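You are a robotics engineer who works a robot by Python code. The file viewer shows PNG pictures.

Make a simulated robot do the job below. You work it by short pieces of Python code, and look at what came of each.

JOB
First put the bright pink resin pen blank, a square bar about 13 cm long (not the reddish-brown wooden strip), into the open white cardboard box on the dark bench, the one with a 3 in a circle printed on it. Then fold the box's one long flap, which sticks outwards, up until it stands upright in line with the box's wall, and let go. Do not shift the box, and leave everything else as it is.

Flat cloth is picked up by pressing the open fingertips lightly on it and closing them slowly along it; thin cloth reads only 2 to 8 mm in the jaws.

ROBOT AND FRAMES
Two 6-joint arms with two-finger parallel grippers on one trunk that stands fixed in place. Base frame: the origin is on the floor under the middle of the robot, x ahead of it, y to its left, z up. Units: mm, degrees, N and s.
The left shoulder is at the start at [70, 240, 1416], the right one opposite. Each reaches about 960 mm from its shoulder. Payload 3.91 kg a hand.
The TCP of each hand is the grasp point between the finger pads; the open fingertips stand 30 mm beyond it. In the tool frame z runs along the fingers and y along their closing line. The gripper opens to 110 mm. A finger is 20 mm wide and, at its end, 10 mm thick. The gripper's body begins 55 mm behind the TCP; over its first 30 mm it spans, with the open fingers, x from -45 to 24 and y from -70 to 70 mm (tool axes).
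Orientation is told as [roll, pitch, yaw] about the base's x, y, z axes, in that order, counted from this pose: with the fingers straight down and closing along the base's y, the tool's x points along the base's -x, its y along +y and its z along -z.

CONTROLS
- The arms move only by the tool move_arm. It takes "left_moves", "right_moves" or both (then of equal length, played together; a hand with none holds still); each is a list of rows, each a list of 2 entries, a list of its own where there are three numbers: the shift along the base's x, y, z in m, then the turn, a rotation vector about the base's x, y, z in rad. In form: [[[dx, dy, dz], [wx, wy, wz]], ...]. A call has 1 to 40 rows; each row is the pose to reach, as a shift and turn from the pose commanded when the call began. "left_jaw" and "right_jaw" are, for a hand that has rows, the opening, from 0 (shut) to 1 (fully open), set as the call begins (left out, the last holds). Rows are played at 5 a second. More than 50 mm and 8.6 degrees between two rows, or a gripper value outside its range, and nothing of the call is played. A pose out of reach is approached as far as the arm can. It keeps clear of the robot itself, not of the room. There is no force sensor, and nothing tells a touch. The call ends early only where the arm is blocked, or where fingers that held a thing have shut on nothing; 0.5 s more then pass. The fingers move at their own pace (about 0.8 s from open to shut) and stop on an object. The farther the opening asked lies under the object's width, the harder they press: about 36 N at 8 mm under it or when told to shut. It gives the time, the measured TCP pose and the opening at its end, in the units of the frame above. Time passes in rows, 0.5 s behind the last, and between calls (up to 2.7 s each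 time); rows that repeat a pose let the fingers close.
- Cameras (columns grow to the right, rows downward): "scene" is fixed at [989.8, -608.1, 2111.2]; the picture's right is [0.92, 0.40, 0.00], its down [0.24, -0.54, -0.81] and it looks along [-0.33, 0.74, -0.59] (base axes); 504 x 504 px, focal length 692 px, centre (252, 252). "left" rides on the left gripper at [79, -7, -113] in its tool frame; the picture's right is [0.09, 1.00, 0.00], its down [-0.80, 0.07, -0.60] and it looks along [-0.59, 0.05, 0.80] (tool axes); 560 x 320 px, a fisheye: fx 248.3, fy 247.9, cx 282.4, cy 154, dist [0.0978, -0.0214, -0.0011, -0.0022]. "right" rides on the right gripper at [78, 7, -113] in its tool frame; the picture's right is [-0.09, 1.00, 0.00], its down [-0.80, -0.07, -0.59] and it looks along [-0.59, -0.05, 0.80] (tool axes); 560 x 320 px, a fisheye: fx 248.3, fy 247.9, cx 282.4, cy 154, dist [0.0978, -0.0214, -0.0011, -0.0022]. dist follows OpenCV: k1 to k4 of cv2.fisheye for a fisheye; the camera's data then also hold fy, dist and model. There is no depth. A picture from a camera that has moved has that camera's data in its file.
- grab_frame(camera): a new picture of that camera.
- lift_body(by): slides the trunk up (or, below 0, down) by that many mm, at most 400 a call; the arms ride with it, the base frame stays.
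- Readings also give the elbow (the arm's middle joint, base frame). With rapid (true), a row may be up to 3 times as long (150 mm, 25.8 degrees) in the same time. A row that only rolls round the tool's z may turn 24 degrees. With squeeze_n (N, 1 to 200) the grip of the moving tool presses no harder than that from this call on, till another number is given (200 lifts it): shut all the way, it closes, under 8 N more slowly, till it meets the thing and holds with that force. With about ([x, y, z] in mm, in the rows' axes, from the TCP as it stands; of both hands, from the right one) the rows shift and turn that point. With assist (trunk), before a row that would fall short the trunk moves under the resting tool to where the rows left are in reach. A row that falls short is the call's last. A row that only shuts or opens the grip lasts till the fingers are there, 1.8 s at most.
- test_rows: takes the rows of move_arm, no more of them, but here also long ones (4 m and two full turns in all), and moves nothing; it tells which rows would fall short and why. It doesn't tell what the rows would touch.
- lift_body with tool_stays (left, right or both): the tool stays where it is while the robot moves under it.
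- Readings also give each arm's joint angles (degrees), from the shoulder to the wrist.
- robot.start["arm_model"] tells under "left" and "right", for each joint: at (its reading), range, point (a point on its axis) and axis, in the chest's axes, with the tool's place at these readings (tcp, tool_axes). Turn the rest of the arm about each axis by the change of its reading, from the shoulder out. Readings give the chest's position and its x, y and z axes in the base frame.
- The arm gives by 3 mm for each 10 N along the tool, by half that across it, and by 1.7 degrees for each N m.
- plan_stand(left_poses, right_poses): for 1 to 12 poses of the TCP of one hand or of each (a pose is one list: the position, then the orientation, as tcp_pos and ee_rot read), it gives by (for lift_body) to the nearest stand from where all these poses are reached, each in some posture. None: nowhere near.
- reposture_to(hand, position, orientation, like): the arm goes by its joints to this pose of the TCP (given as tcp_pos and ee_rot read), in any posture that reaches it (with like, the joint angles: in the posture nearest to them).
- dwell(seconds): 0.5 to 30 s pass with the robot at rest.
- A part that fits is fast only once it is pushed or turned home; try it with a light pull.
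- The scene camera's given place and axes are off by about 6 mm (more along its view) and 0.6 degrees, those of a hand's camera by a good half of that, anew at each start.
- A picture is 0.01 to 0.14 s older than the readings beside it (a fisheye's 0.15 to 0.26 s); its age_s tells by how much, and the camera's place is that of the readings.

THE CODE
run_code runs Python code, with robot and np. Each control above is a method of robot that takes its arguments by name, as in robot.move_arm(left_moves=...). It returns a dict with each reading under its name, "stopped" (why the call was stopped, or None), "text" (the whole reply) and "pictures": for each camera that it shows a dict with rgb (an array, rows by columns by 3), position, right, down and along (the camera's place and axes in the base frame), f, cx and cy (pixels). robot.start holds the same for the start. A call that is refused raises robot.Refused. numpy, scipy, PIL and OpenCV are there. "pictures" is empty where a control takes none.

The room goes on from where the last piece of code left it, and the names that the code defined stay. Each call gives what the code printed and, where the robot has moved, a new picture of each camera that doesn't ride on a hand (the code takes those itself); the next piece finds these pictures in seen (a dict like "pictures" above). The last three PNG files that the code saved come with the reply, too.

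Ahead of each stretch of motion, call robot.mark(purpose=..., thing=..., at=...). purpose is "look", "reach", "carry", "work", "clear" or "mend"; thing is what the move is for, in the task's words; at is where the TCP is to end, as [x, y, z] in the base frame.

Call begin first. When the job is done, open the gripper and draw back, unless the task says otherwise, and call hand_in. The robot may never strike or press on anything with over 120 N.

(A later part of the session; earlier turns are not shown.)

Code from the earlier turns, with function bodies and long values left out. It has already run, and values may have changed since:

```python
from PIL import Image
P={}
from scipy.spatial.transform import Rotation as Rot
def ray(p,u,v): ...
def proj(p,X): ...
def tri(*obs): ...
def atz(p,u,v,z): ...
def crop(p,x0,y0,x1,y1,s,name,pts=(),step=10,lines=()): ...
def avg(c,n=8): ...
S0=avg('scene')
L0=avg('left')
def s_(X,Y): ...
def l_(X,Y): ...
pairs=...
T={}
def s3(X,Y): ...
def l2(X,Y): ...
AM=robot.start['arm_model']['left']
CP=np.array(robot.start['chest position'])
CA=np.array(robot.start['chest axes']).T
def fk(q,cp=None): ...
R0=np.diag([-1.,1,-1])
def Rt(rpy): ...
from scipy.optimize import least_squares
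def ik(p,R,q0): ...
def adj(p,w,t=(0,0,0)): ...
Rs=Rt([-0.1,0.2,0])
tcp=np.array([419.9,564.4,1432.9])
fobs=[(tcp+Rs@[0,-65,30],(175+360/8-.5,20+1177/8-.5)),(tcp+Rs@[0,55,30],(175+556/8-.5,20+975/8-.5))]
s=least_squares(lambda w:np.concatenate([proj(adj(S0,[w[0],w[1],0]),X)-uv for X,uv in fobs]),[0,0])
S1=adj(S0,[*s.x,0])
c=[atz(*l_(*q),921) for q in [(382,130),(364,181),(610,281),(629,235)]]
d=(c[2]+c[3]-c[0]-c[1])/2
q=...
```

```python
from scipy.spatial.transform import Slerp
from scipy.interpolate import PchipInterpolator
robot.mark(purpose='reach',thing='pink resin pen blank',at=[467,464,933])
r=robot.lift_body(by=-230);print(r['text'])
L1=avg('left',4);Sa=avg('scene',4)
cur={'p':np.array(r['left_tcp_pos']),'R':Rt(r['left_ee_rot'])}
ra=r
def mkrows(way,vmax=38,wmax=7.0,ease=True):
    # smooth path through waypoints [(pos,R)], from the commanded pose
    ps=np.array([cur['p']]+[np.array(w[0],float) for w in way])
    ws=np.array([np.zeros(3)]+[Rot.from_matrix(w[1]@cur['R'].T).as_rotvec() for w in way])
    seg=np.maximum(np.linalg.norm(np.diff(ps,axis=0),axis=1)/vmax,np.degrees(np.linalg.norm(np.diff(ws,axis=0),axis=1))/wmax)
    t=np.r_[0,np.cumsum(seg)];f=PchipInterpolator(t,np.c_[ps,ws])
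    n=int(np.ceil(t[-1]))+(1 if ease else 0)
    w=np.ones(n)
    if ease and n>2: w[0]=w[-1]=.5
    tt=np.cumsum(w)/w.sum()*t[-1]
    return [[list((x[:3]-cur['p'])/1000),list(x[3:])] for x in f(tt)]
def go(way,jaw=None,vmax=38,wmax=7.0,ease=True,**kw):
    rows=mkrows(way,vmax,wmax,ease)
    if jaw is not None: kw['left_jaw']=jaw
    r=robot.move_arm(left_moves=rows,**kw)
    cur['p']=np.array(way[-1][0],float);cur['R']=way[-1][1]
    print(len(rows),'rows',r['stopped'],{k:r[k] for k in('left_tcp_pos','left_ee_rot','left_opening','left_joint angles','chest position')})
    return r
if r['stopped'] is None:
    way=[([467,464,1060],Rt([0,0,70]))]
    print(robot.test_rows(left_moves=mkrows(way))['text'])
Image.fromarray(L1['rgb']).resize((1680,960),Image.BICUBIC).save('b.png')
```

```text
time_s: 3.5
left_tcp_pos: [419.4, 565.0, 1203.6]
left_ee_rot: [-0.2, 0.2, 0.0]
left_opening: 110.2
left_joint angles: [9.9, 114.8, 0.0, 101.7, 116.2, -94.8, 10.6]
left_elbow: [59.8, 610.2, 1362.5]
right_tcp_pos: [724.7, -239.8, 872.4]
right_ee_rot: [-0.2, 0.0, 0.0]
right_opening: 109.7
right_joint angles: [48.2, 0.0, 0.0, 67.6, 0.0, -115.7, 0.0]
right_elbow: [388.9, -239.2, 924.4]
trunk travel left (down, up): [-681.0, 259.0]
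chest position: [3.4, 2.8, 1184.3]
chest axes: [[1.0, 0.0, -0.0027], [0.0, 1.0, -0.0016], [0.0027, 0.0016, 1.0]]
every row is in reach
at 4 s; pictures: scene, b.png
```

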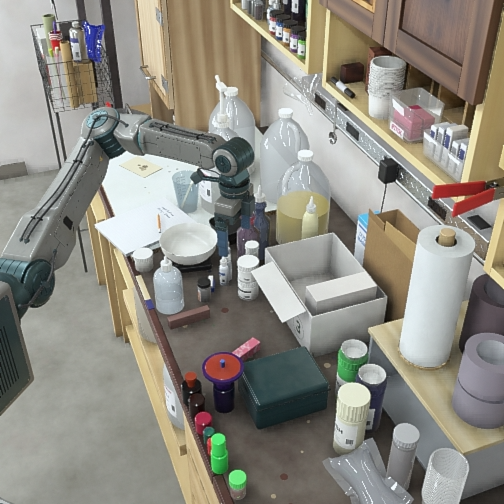

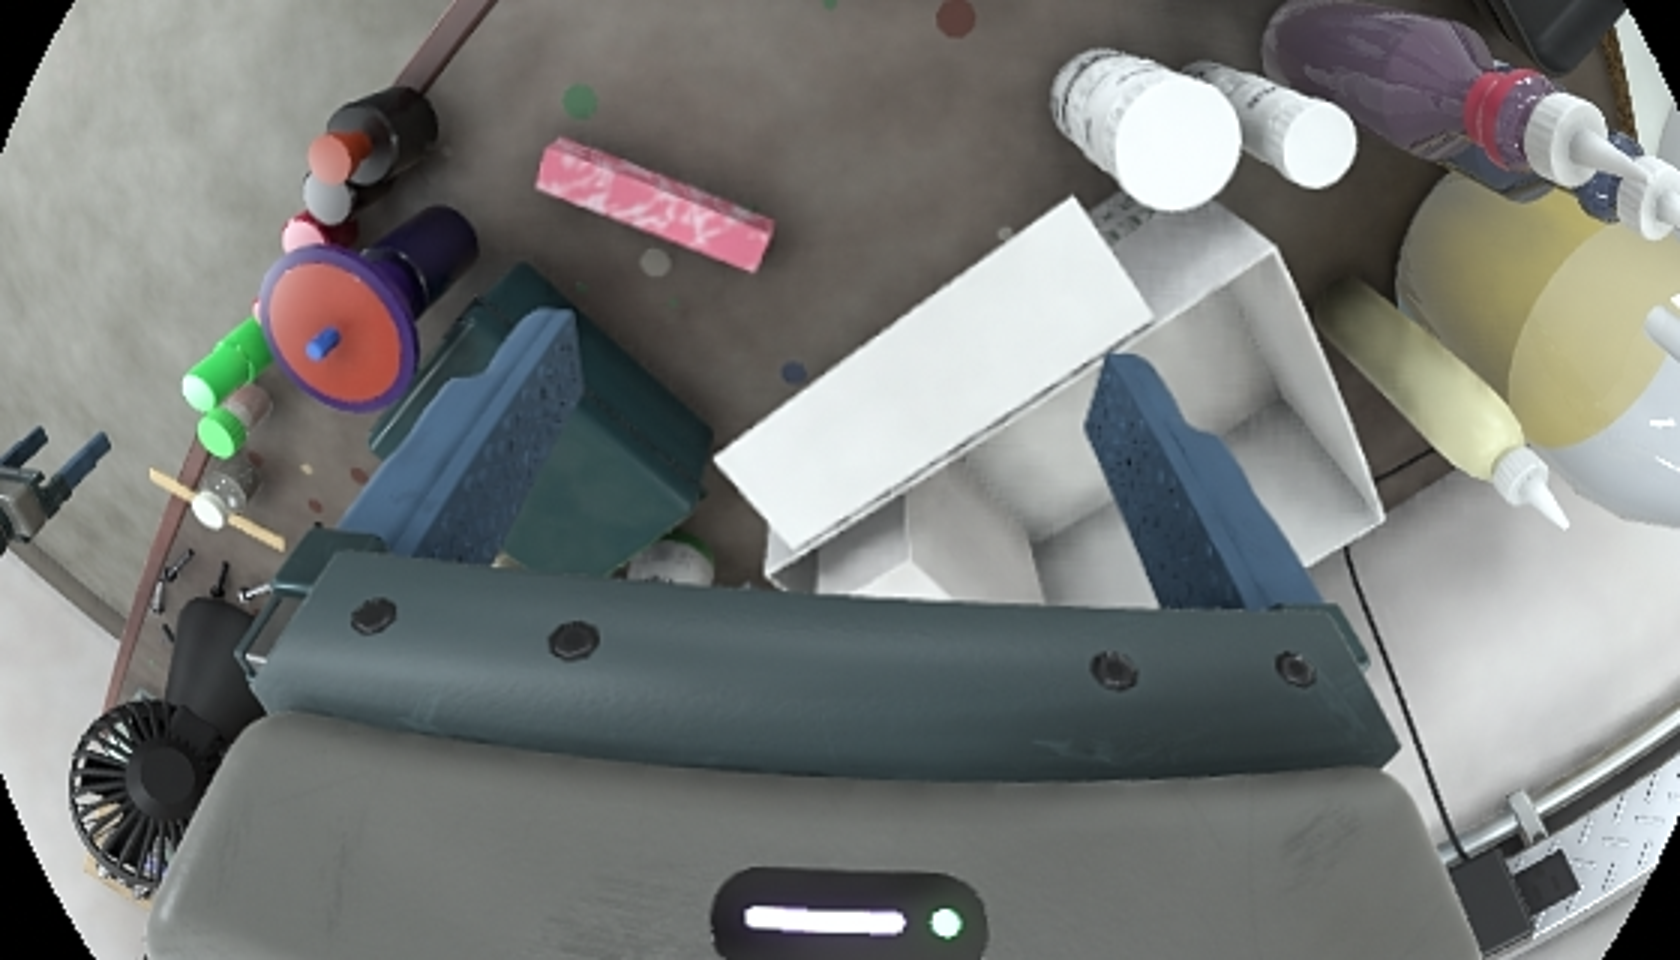

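```python
rb=go([([462,474,1070],Rt([0,0,62])),([467,464,1010],Rt([0,0,70]))],jaw=0.5)
L2=avg('left',5);L2=avg('left',4);Sb=avg('scene',4)
crop(L2,0,0,560,320,3,'b.png',step=20,pts=list(T.values())+c)
crop(Sb,180,220,320,380,7,'a.png')
```

```text
12 rows None {'left_tcp_pos': [464.6, 463.1, 1010.5], 'left_ee_rot': [0.4, -0.2, 69.7], 'left_opening': 55.2, 'left_joint angles': [-22.6, 127.3, 0.0, 114.9, 114.9, -54.6, 94.2], 'chest position': [3.9, 2.4, 1184.3]}
at 7 s; pictures: scene, b.png, a.png
```

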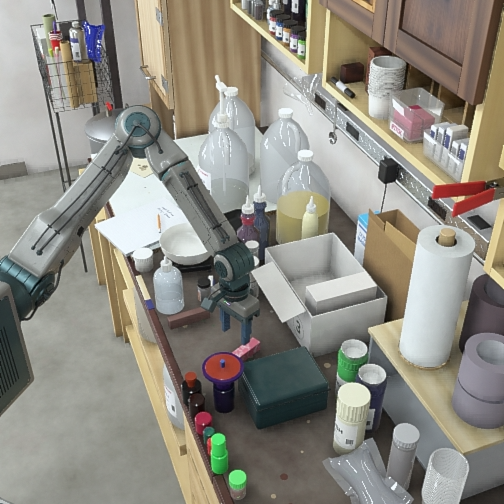

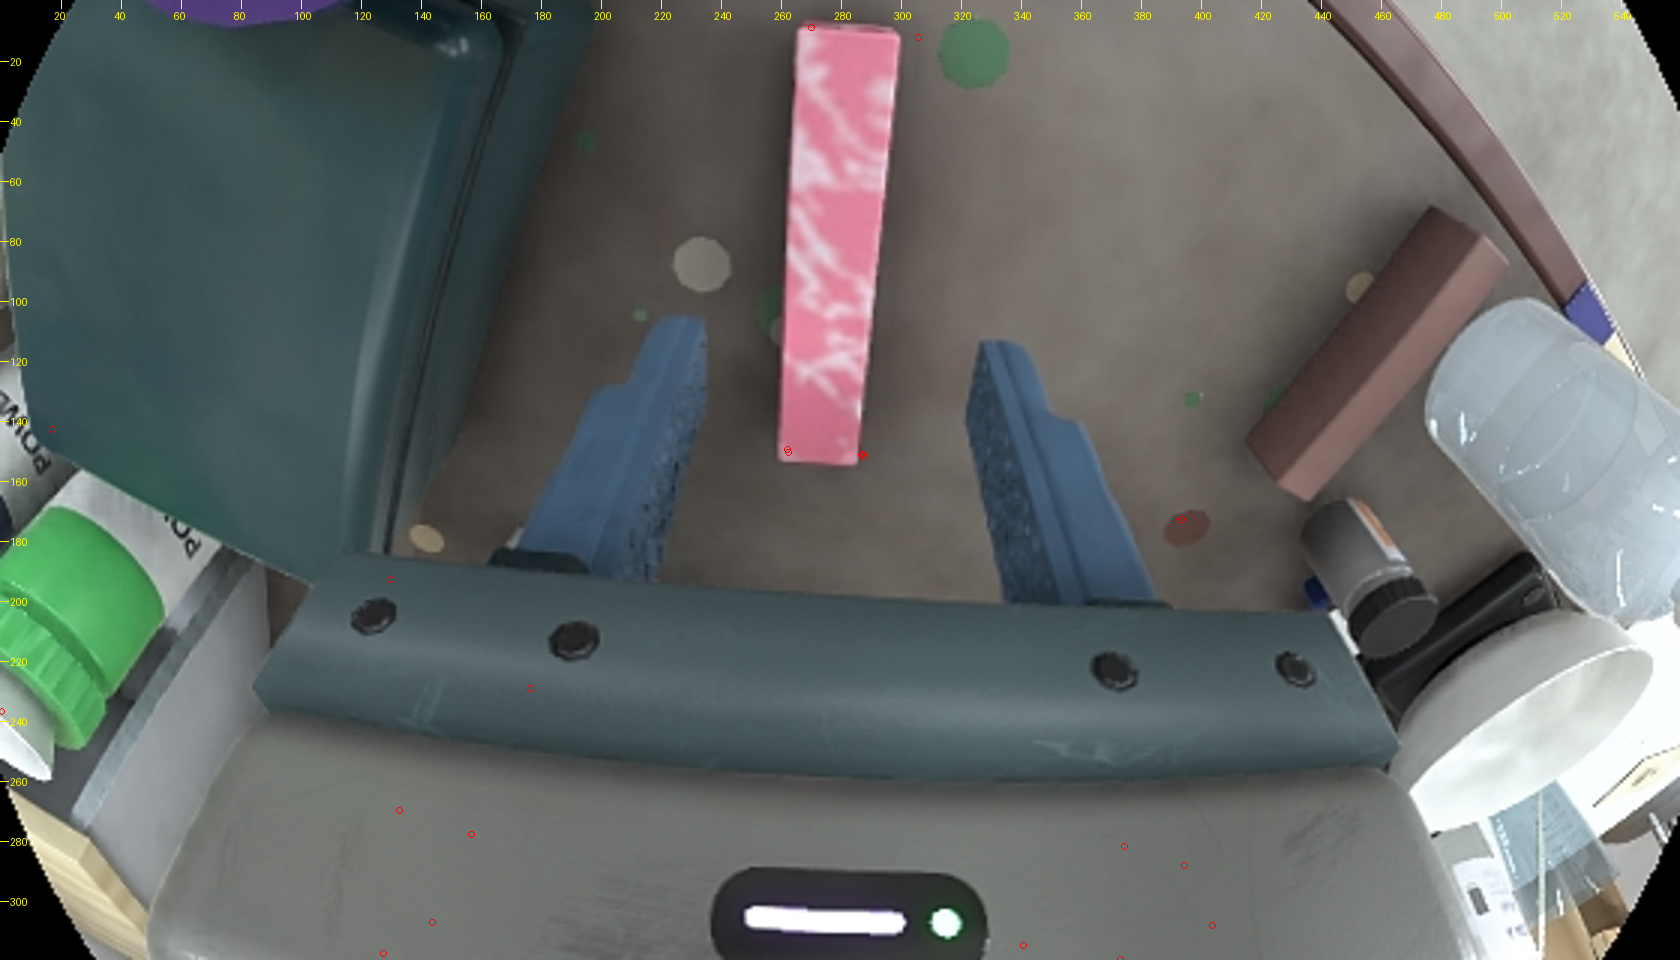

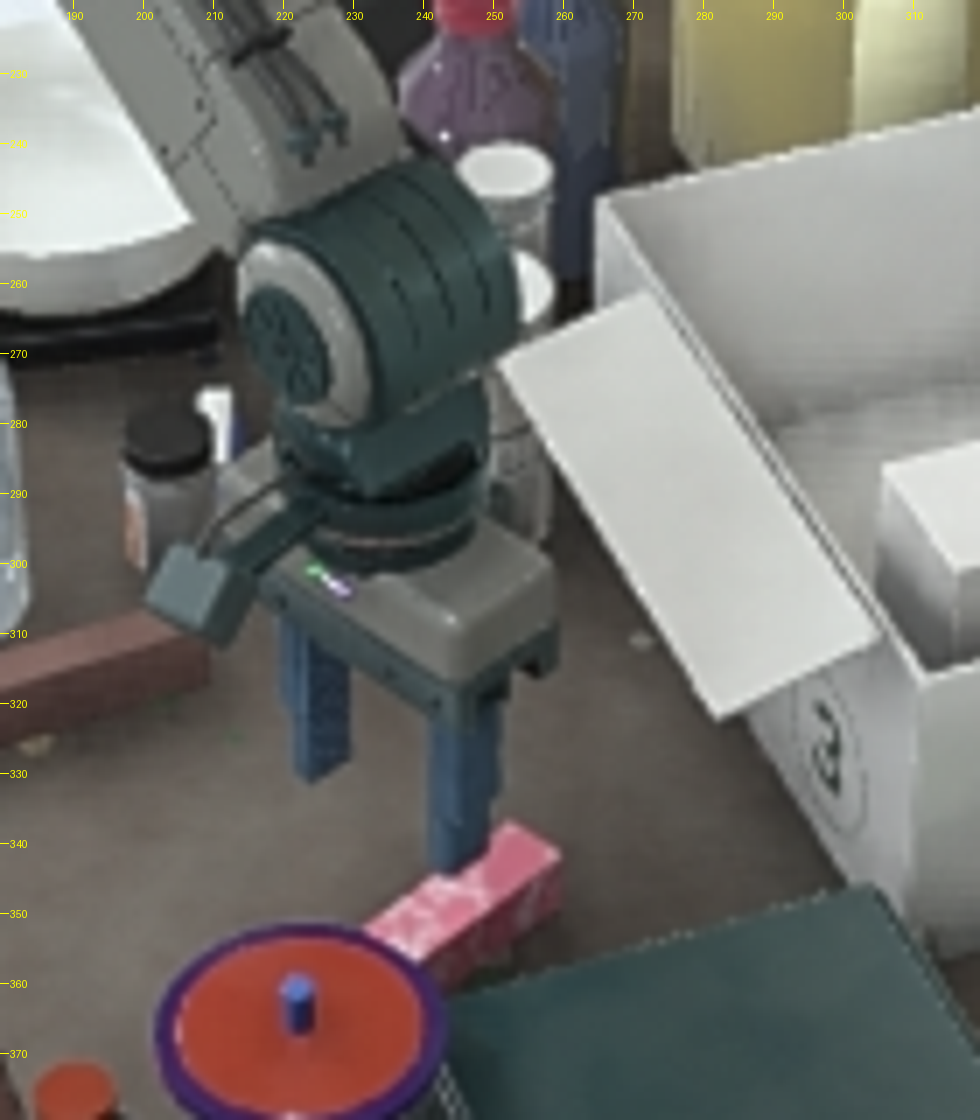

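```python
V={'S':S0,'0':L0,'1':L1,'2':L2}
O={}
for k,(a,b) in pairs.items():
    if 'green' in k or 'can' in k: continue
    O[k]={'S':s_(*a)[1:],'0':l_(*b)[1:]}
def t3(X,Y):return (X/3-.5,Y/3-.5)
def add(k,v,uv):O.setdefault(k,{})[v]=uv
for k,q in {'boxFL(far front)':(1277,248),'boxFB':(1386,520),'boxNF':(764,573),'flap far tip':(1073,196),'flap near tip':(714,460),'flap far root':(1154,318),'flap near root':(792,552),'inner FF':(909,562),'blank end a':(771,233),'blank end b':(757,272),'blank c':(547,150),'blank d':(535,186),'red spot':(956,18),'funnel pin':(316,350),'white jar':(1178,144),'white jar2':(1320,144),'gspot':(580,101),'wspot':(655,262),'spot2':(1005,234)}.items(): add(k,'1',t3(*q))
for k,q in {'blank end a':(857,465),'blank end b':(778,460),'blank c':(900,35),'blank d':(797,30),'red spot':(1187,527),'gspot':(974,53),'wspot':(702,264),'yspot':(427,538)}.items(): add(k,'2',t3(*q))
for k,q in {'blank c':(382,130),'blank d':(364,181),'gspot':(416,88),'wspot':(492,274)}.items(): add(k,'0',l_(*q)[1:])
add('yspot','S',s_(763,873)[1:]);add('spot2','S',s_(430,549)[1:])
Rb=Rt(rb['left_ee_rot']);tb=np.array(rb['left_tcp_pos'])
known=[('S',X,uv) for X,uv in fobs]+[('S',tb+Rb@[10,27.6,30],(180+311/7-.5,220+783/7-.5)),('S',tb+Rb@[10,-37.6,30],(180+448/7-.5,220+876/7-.5)),
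 ('2',tb+Rb@[10,27.6,30],t3(980,341)),('2',tb+Rb@[10,-27.6,30],t3(704,318)),('2',tb+Rb@[-10,27.6,30],t3(964,415))]
def BA():
    names=list(O);hv=[v for v in V if v!='S']
    X0=np.array([tri(*[(V[v],*uv) for v,uv in O[k].items()])[0] for k in names])
    def cams(x):
        C={'S':adj(S0,x[0:3]*np.radians(.5),x[3:6]*6)}
        for i,v in enumerate(hv):
            y=x[12+6*i:18+6*i];C[v]=adj(V[v],x[6:9]*np.radians(.3)+y[:3]*np.radians(.12),x[9:12]*3+y[3:]*.8)
        return C
    n=12+6*len(hv)
    def f(x):
        C=cams(x);X=x[n:].reshape(-1,3);r=[x[:n]]
        for k,Xk in zip(names,X):
            for v,uv in O[k].items(): r.append((proj(C[v],Xk)-uv)/.5)
        for v,Xk,uv in known:r.append((proj(C[v],Xk)-uv)/.8)
        return np.concatenate(r)
    s=least_squares(f,np.r_[np.zeros(n),X0.ravel()],loss='soft_l1',f_scale=2)
    print('rms',np.sqrt(np.mean(s.fun[n:]**2)),s.x[:n].round(1),s.fun[-2*len(known):].round(1))
    return cams(s.x),dict(zip(names,s.x[n:].reshape(-1,3).round(1))),s.x[:12]
C,W,cal=BA()
for k in W:print(k,W[k])
B=np.array([W[k] for k in('blank end a','blank end b','blank c','blank d')]);print(B.mean(0),np.linalg.norm(B[0]-B[1]),np.linalg.norm(B[2]-B[3]));d=(B[0]+B[1]-B[2]-B[3])/2;print(np.linalg.norm(d),np.degrees(np.arctan2(d[1],d[0])))
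```

```text
rms 0.5095195394723468 [-0.9 -0.6 -0.1 -0.3  0.5  0.6  0.1 -0.8 -0.1  1.  -0.5  2.3 -0.1  0.
 -1.  -0.3  0.3 -0.4  0.2 -0.1  0.2  0.1 -0.3  0.1 -0.1 -0.2  0.7  0.4
 -0.1  0.7] [ 0.1 -0.1 -0.1  0.2  0.2 -0.   0.2  0.4 -0.3 -1.2  1.6 -0.4 -0.5  2. ]
boxFL(far front) [ 420.1  744.9 1033.8]
boxFB [ 559.2  884.6 1033. ]
boxNB [ 763.   681.9 1033.8]
boxNF [ 622.7  539.9 1032.9]
flap far tip [ 417.1  658.  1015.7]
flap near tip [ 562.7  512.4 1016.2]
flap far root [ 459.4  699.5 1032.9]
flap near root [ 604.1  553.5 1034.4]
inner NF [ 623.7  568.3 1057. ]
inner FF [ 581.9  609.5 1058.9]
inner FB [ 693.9  721.  1058.7]
inner NB [ 734.9  679.4 1059.7]
blank end a [478.2 529.9 922.7]
blank end b [502.2 522.1 921.4]
red spot [359.4 615.9 898. ]
funnel pin [ 499.3  324.9 1038.8]
white jar [ 389.9  698.5 1012.5]
white jar2 [ 375.2  755.8 1024.6]
blank c [434.6 408.1 923.5]
blank d [457.6 400.1 924.4]
gspot [414.8 419.8 899.1]
wspot [508.3 459.3 899. ]
spot2 [474.1 661.1 898.8]
yspot [670.9 536.5 897.7]
[468.15 465.05 923.  ] 25.269151153135308 24.368217004943137
129.6457866650513 70.11129756375284
at 7 s; pictures: none, as the robot has not moved
```

```python
robot.mark(purpose='reach',thing='pink resin pen blank',at=[468,465,934])
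r=go([([470,466,934],Rt([0,0,70.3]))],vmax=25)
if r['stopped'] is None and abs(r['left_tcp_pos'][2]-934)<4:
    r=robot.move_arm(left_moves=[[[0,0,0],[0,0,0]]],left_jaw=0.0);print(r['text'])
rg=r
L3=avg('left',2);crop(L3,0,0,560,320,2,'b.png',step=20)
```

```text
5 rows None {'left_tcp_pos': [468.4, 464.6, 934.1], 'left_ee_rot': [0.5, -0.1, 70.2], 'left_opening': 55.2, 'left_joint angles': [-34.6, 128.6, 0.0, 113.4, 110.6, -43.9, 97.2], 'chest position': [3.7, 2.8, 1184.1]}
time_s: 9.7
left_tcp_pos: [468.7, 464.8, 935.6]
left_ee_rot: [0.5, -0.2, 70.2]
left_opening: 24.0
left_joint angles: [-34.7, 128.7, 0.0, 113.4, 110.7, -43.8, 97.2]
left_elbow: [231.3, 558.5, 1384.6]
right_tcp_pos: [723.8, -239.5, 872.1]
right_ee_rot: [-0.2, 0.0, 0.0]
right_opening: 109.7
right_joint angles: [48.1, 0.0, 0.0, 67.7, -0.1, -115.7, 0.0]
right_elbow: [388.3, -239.7, 926.8]
left joints allow a turn about the tool's z of: [270.0, -70.0]
trunk travel left (down, up): [-681.0, 259.0]
chest position: [3.2, 2.5, 1184.1]
chest axes: [[1.0, 0.0, -0.003], [0.0, 1.0, -0.001], [0.003, 0.001, 1.0]]
at 10 s; pictures: scene, b.png
```

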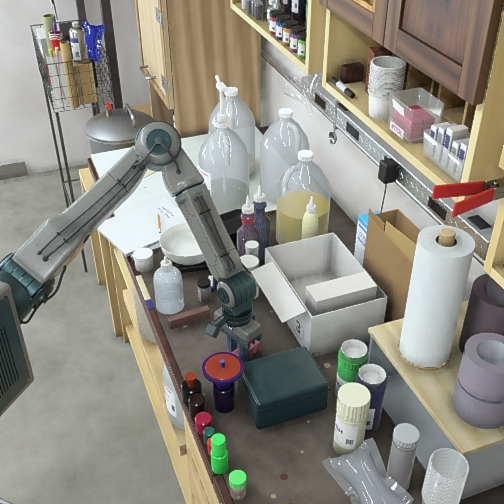

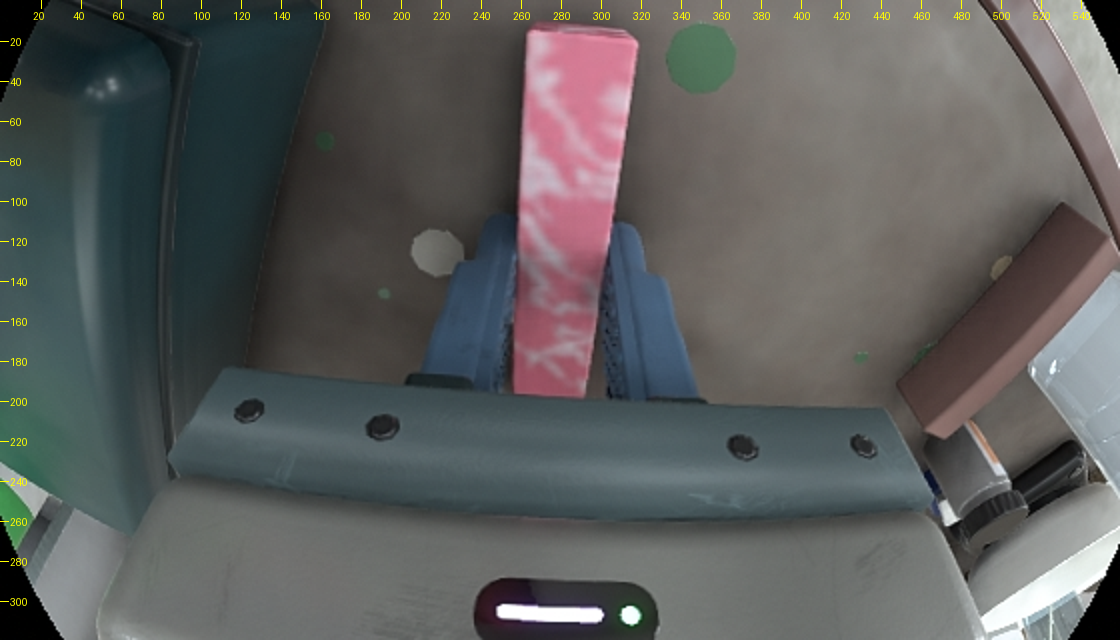

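```python
print('spoon',tri((C['S'],)+s3(998,412)[1:],(C['0'],)+l2(945,385)[1:]))
robot.mark(purpose='carry',thing='pink resin pen blank',at=[568,744,938])
way=[([470,467,1030],Rt([0,0,70])),([478,490,1088],Rt([0,0,69])),([500,555,1104],Rt([0,0,66])),([548,680,1104],Rt([0,0,60])),([569,745,1085],Rt([0,0,57]))]
t=robot.test_rows(left_moves=mkrows(way+[([569,745,937],Rt([0,0,57]))]));print(t['text'])
if 'every row' in t['text']:
    rc=go(way)
    avg('left',2);L4=avg('left',3);Sc=avg('scene',3)
    crop(L4,0,0,560,320,3,'b.png',step=20,pts=list(W.values()))
    crop(Sc,220,110,400,360,5,'a.png')
```

```text
spoon (array([ 546. ,  856.1, 1327.6]), [1.3, 1.3])
every row is in reach
13 rows None {'left_tcp_pos': [566.0, 744.5, 1086.5], 'left_ee_rot': [0.2, -0.1, 57.2], 'left_opening': 23.9, 'left_joint angles': [-43.6, 129.2, 0.0, 52.0, 144.2, -74.6, 27.6], 'chest position': [3.6, 3.2, 1184.1]}
at 13 s; pictures: scene, b.png, a.png
```

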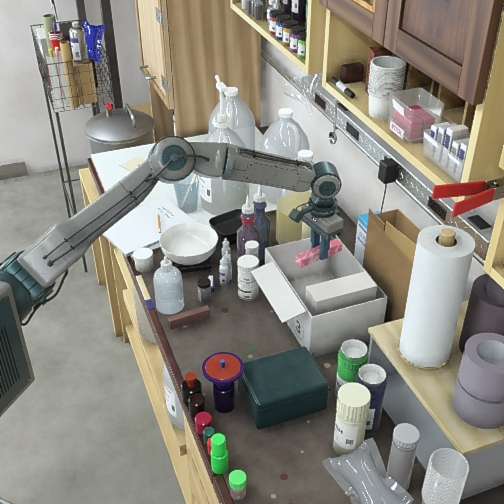

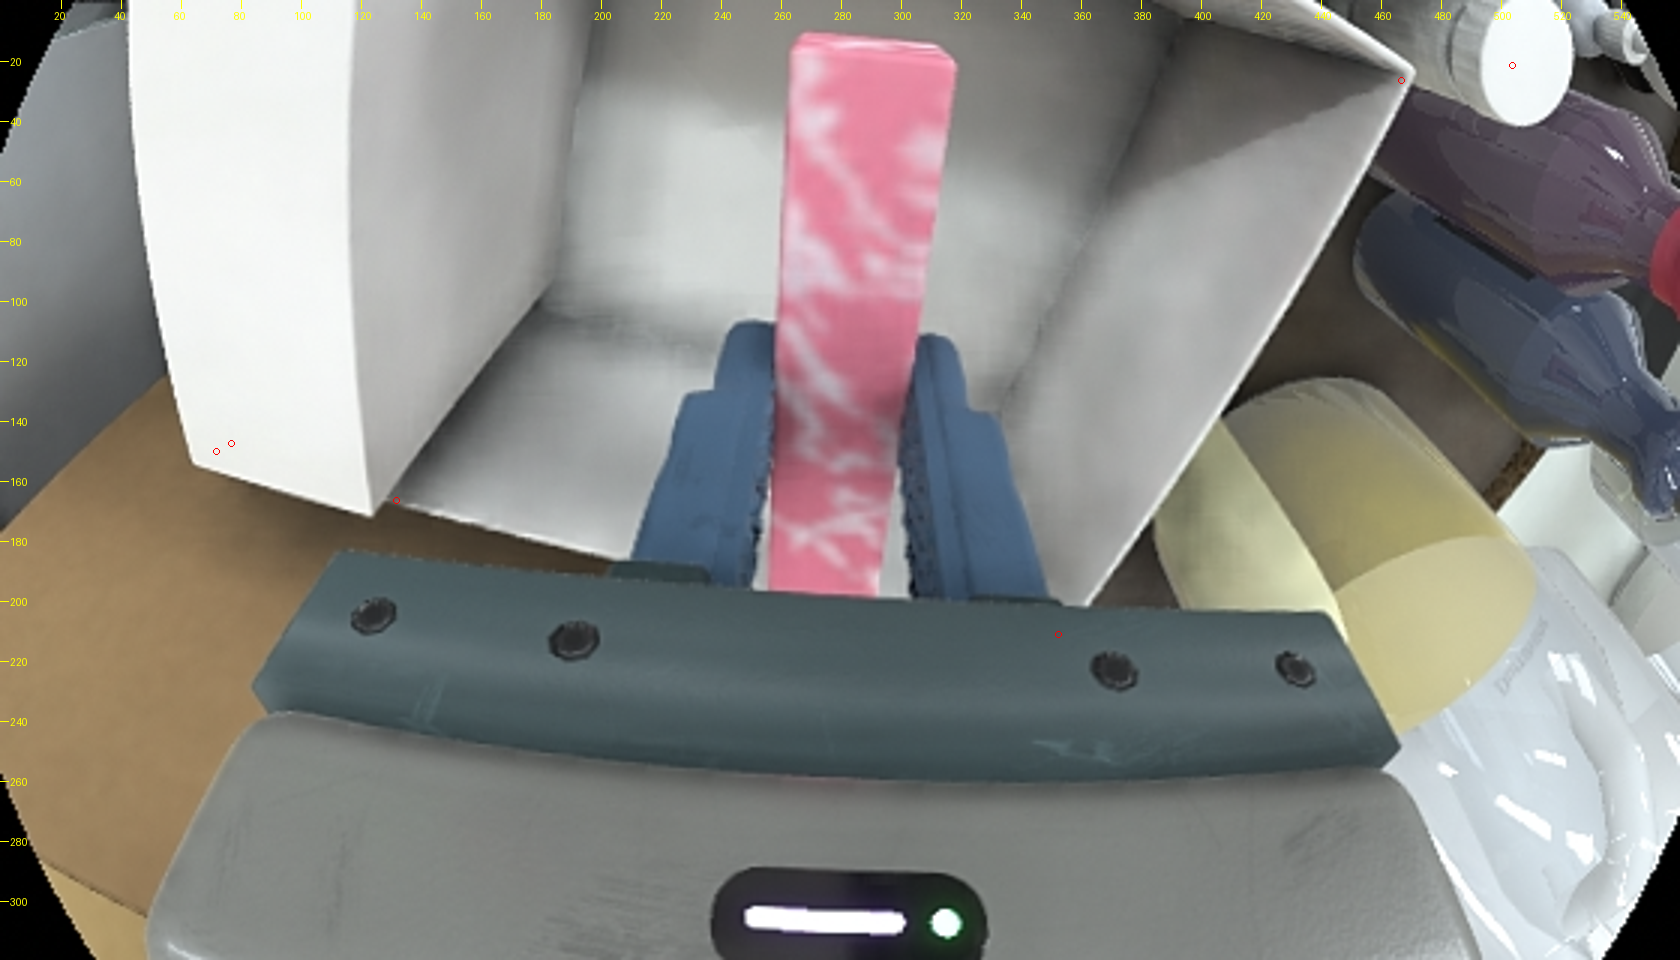

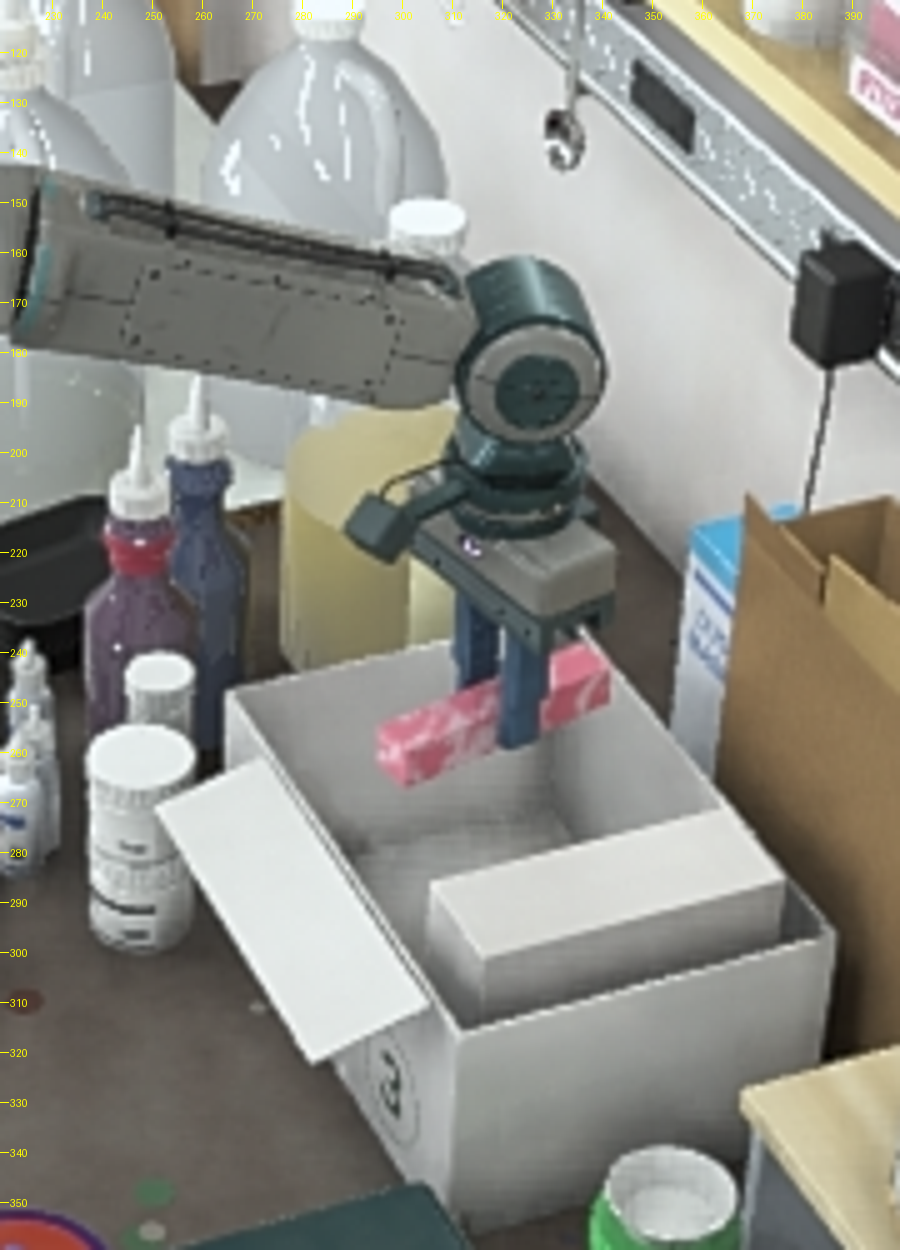

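```python
V['4']=L4
for k,q in {'boxFL(far front)':(1416,68),'inner FB':(373,517),'inner NB':(193,463),'white jar2':(1526,55)}.items(): add(k,'4',t3(*q))
C,W,cal=BA()
for k in W:print(k,W[k])
print('floor corner',tri((C['4'],*t3(1015,385)),(C['1'],*t3(1283,402)),(C['S'],)+s_(790,313)[1:],(C['0'],)+l_(1243,437)[1:]))
print('floor corner2',tri((C['4'],*t3(548,287)),(C['1'],*t3(1032,541)),(C['0'],)+l_(945,632)[1:]))
def lo(X,z=901):return np.r_[X[:2],z]
cs=[W[k] for k in('boxFL(far front)','boxFB','boxNB','boxNF')]
boxlines=[(cs[i],cs[(i+1)%4]) for i in range(4)]+[(lo(cs[i]),lo(cs[(i+1)%4])) for i in range(4)]+[(x,lo(x)) for x in cs]
crop(C['4'],0,0,560,320,3,'b.png',step=20,lines=boxlines+[(W['inner FB'],lo(W['inner FB'])),(lo(W['inner FF']),lo(W['inner FB']))])
```

```text
rms 0.5092027724317155 [-0.9 -0.5 -0.1 -0.5  0.6  0.5 -0.1 -0.9  0.4  1.  -0.7  2.4 -0.1  0.
 -1.5 -0.4  0.2 -0.5  0.1 -0.1 -0.   0.  -0.2  0.1 -0.3 -0.3  0.5  0.3
  0.2  0.7  0.2  0.   1.   0.3 -0.3  0.2] [ 0.2 -0.  -0.   0.3  0.2 -0.   0.2  0.4 -0.2 -1.3  1.4 -0.3 -0.3  1.9]
boxFL(far front) [ 420.2  744.  1035.1]
boxFB [ 559.7  884.1 1033.5]
boxNB [ 763.3  681.5 1034.2]
boxNF [ 622.8  539.8 1032.9]
flap far tip [ 417.3  658.  1015.9]
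flap near tip [ 562.7  512.3 1016.2]
flap far root [ 459.7  699.4 1033.2]
flap near root [ 604.1  553.3 1034.5]
inner NF [ 623.8  568.2 1057.1]
inner FF [ 582.   609.3 1059. ]
inner FB [ 694.4  721.5 1059.7]
inner NB [ 735.2  679.4 1060.1]
blank end a [478.3 530.  922.7]
blank end b [502.4 522.2 921.4]
red spot [359.8 616.1 898.2]
funnel pin [ 499.   325.  1038.5]
white jar [ 390.3  698.5 1012.9]
white jar2 [ 375.7  755.6 1024.8]
blank c [434.5 408.3 923.4]
blank d [457.6 400.3 924.2]
gspot [414.8 420.1 899.1]
wspot [508.3 459.4 898.9]
spot2 [474.4 661.1 899.2]
yspot [671.1 536.4 897.6]
floor corner (array([556.4, 874.3, 903.5]), [15.1, 7.0, 10.4, 1.8])
floor corner2 (array([690.4, 722.3, 917.9]), [1.7, 0.6, 1.7])
at 13 s; pictures: b.png
```

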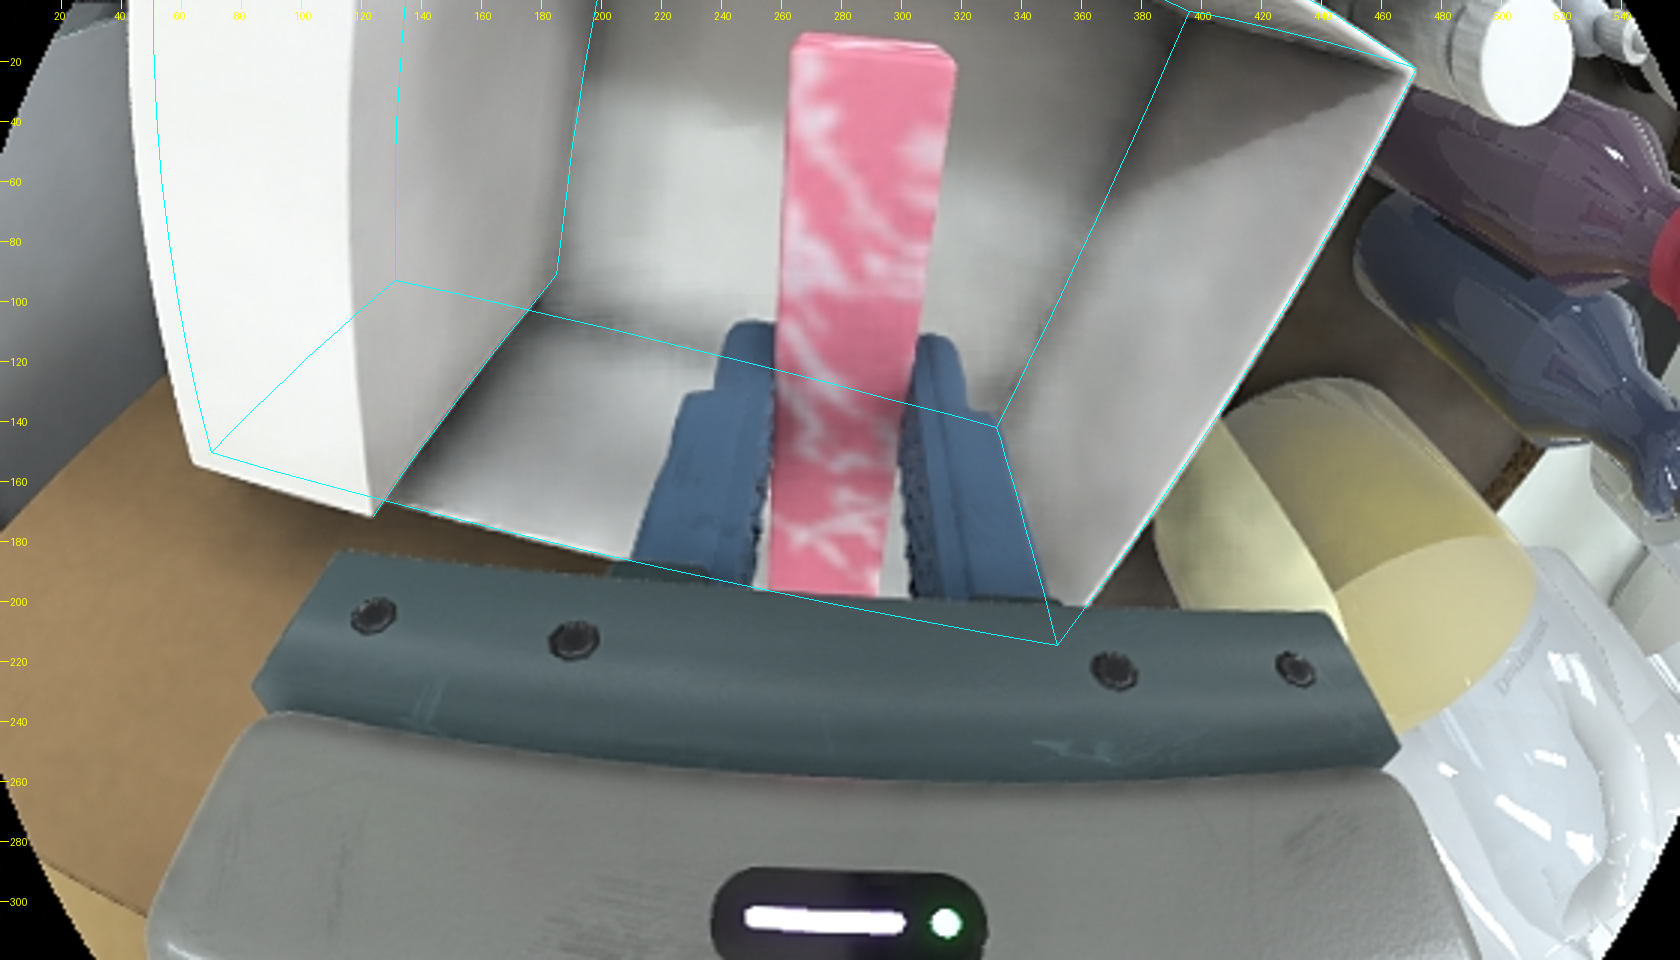

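```python
rd=go([([570,745,937],Rt([0,0,56]))],vmax=24)
avg('left',1);L5=avg('left',3);Sd=avg('scene',3)
crop(L5,0,0,560,320,2,'b.png',step=20)
crop(Sd,220,180,400,360,5,'a.png')
```

```text
8 rows None {'left_tcp_pos': [567.4, 743.7, 939.3], 'left_ee_rot': [0.1, -0.1, 56.1], 'left_opening': 23.9, 'left_joint angles': [-59.2, 128.4, 0.0, 53.6, 152.3, -59.5, 23.7], 'chest position': [3.4, 2.8, 1184.2]}
at 15 s; pictures: scene, b.png, a.png
```

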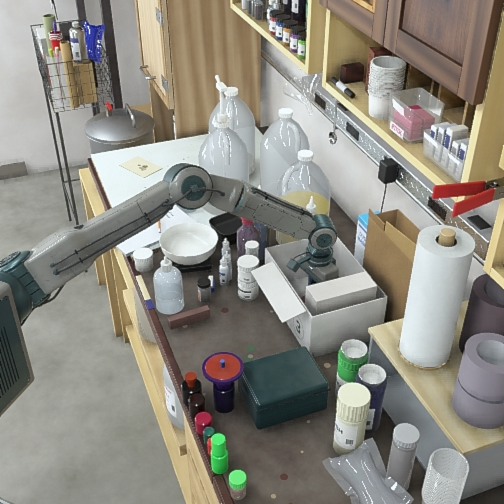

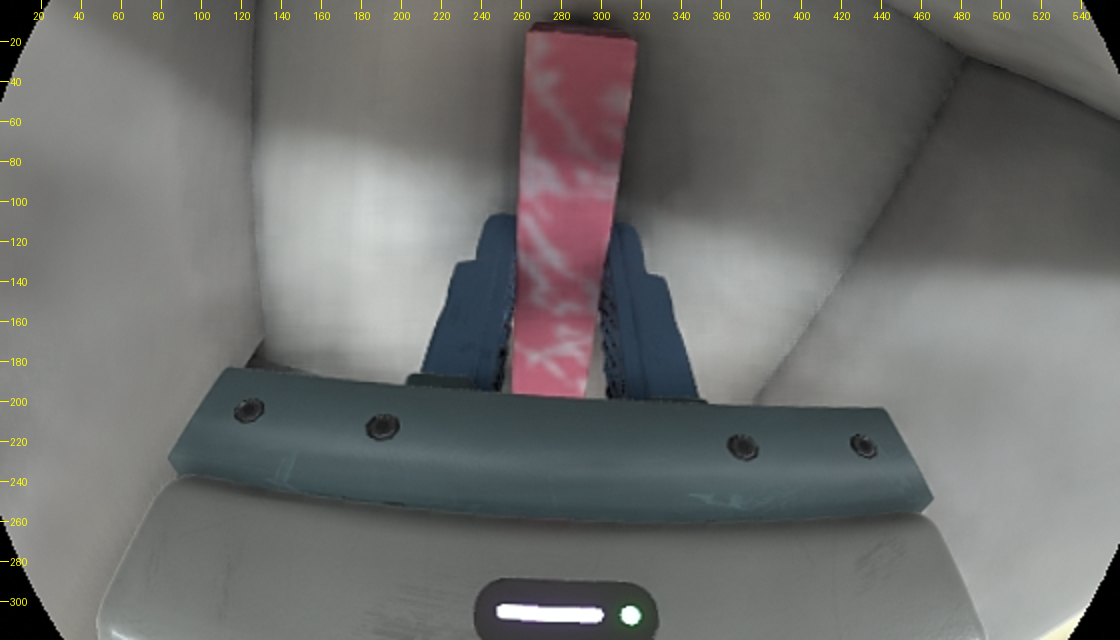

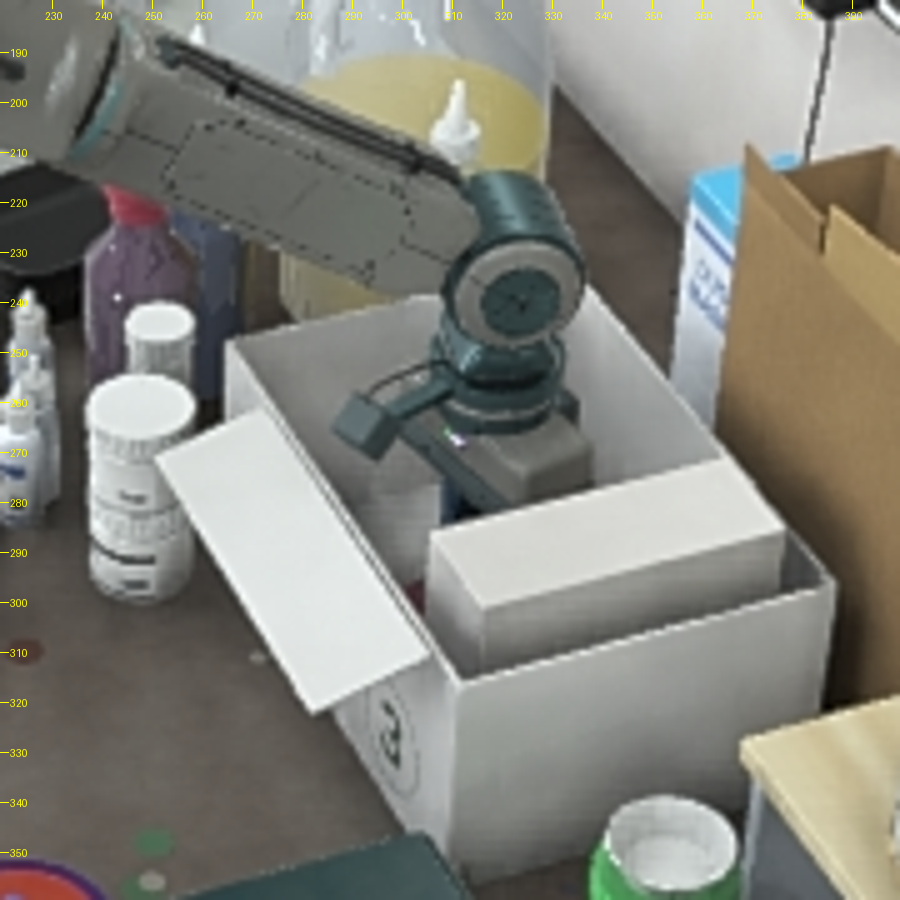

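```python
robot.mark(purpose='clear',thing='pink resin pen blank',at=[562,738,1088])
r=robot.move_arm(left_moves=[[[0,0,0],[0,0,0]]],left_jaw=0.4);print(r['left_opening'],r['left_tcp_pos'])
re=go([([570,745,1030],Rt([0,0,56])),([564,738,1088],Rt([0,0,56]))],vmax=34)
avg('left',1);L6=avg('left',3)
crop(L6,0,0,560,320,2,'b.png',step=20)
ea=np.array([1,-1,0])/2**.5;eb=np.array([1,1,0])/2**.5;ez=np.array([0,0,1.])
H=-67*ea+822*eb+1034*ez
RF=Rt([0,-65,56])
def Epose(b,z,R=RF): return (H+b*eb+z*ez-R@np.array([-10,0,30.])+[2.3,1,-1],R)
app=[([528,680,1104],Rt([0,-14,56])),([482,600,1100],Rt([0,-38,56])),Epose(-98,10,Rt([0,-58,56])),Epose(-90,-30),Epose(-66,-40),Epose(-47,-40)]
arc=[Epose(-49,-20)]+[Epose(-50*np.cos(t),50*np.sin(t)) for t in np.radians(np.arange(0,91,10))]
rows=mkrows(app+arc,vmax=32,wmax=6.5);print(len(rows),robot.test_rows(left_moves=rows)['text'])
q=re['left_joint angles']
for s_r,w_r in rows:
    p=cur['p']+np.array(s_r)*1000;R=Rot.from_rotvec(w_r).as_matrix()@cur['R']
    q,cst=ik(p+[0,0,230],R,q)
    f=lambda v:[int(((p+R@np.array(v,float))-H)@e) for e in(ea,eb,ez)]
    print(q.round(),round(cst),'tipTop',f([-10,0,30]),'tipLow',f([10,0,30]),'cam',f([92,0,-110]),'body',f([24,0,-55]))
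```

```text
44.2 [568.8, 744.3, 936.5]
6 rows None {'left_tcp_pos': [562.6, 736.0, 1089.2], 'left_ee_rot': [0.2, 0.0, 56.1], 'left_opening': 44.2, 'left_joint angles': [-40.8, 128.6, 0.0, 55.3, 142.0, -74.1, 28.6], 'chest position': [3.8, 3.3, 1184.1]}
17 every row is in reach
[-37. 127.   0.  61. 137. -70.  33.] 0 tipTop [-54, 94, 29] tipLow [-50, 74, 28] cam [-33, -12, 163] body [-47, 56, 112]
[-26. 124.   0.  75. 121. -66.  46.] 0 tipTop [-48, 67, 39] tipLow [-44, 48, 36] cam [-24, -53, 161] body [-39, 21, 117]
[-17. 119.   0.  87. 107. -66.  58.] 0 tipTop [-42, 43, 43] tipLow [-38, 24, 38] cam [-16, -89, 151] body [-31, -10, 116]
[-10. 115.   0.  96.  93. -68.  68.] 0 tipTop [-36, 21, 45] tipLow [-33, 3, 37] cam [-8, -122, 137] body [-24, -40, 111]
[ -4. 109.   0. 105.  80. -73.  76.] 0 tipTop [-30, 1, 46] tipLow [-27, -16, 37] cam [-1, -151, 122] body [-17, -67, 105]
[  1. 103.   0. 113.  68. -80.  82.] 0 tipTop [-25, -19, 47] tipLow [-22, -35, 36] cam [5, -179, 106] body [-10, -93, 99]
[  7.  94.   0. 120.  56. -91.  84.] 0 tipTop [-18, -40, 47] tipLow [-15, -55, 34] cam [13, -205, 87] body [-2, -120, 90]
[  5.  90.   0. 127.  46. -96.  89.] 1 tipTop [-9, -67, 38] tipLow [-6, -80, 24] cam [23, -235, 59] body [7, -150, 71]
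[   5.   80.    0.  133.   31. -104.   87.] 0 tipTop [-1, -89, 23] tipLow [0, -100, 7] cam [31, -259, 24] body [15, -176, 46]
[   2.   72.    0.  135.   17. -106.   83.] 0 tipTop [0, -95, 3] tipLow [2, -105, -13] cam [33, -264, -12] body [18, -184, 17]
[  -3.   64.    0.  134.    2. -102.   79.] 0 tipTop [0, -89, -26] tipLow [2, -97, -44] cam [33, -256, -59] body [18, -179, -21]
[ -3.  62.   0. 130.  -0. -98.  77.] 0 tipTop [0, -65, -40] tipLow [2, -73, -59] cam [33, -232, -74] body [18, -154, -35]
[ -1.  63.   0. 127.   2. -96.  76.] 0 tipTop [0, -45, -33] tipLow [2, -53, -51] cam [33, -212, -66] body [18, -135, -28]
[  2.  67.   0. 128.   6. -99.  77.] 0 tipTop [0, -47, 0] tipLow [2, -55, -17] cam [33, -214, -33] body [18, -137, 5]
[   6.   69.    0.  128.   10. -100.   75.] 0 tipTop [0, -37, 28] tipLow [2, -46, 10] cam [33, -204, -4] body [18, -127, 34]
[ 11.  67.   0. 124.  11. -98.  70.] 0 tipTop [0, -12, 46] tipLow [2, -21, 28] cam [33, -179, 13] body [18, -102, 51]
[ 13.  66.   0. 121.  10. -97.  67.] 0 tipTop [0, 2, 49] tipLow [2, -5, 30] cam [33, -164, 15] body [18, -87, 54]
at 19 s; pictures: scene, b.png
```

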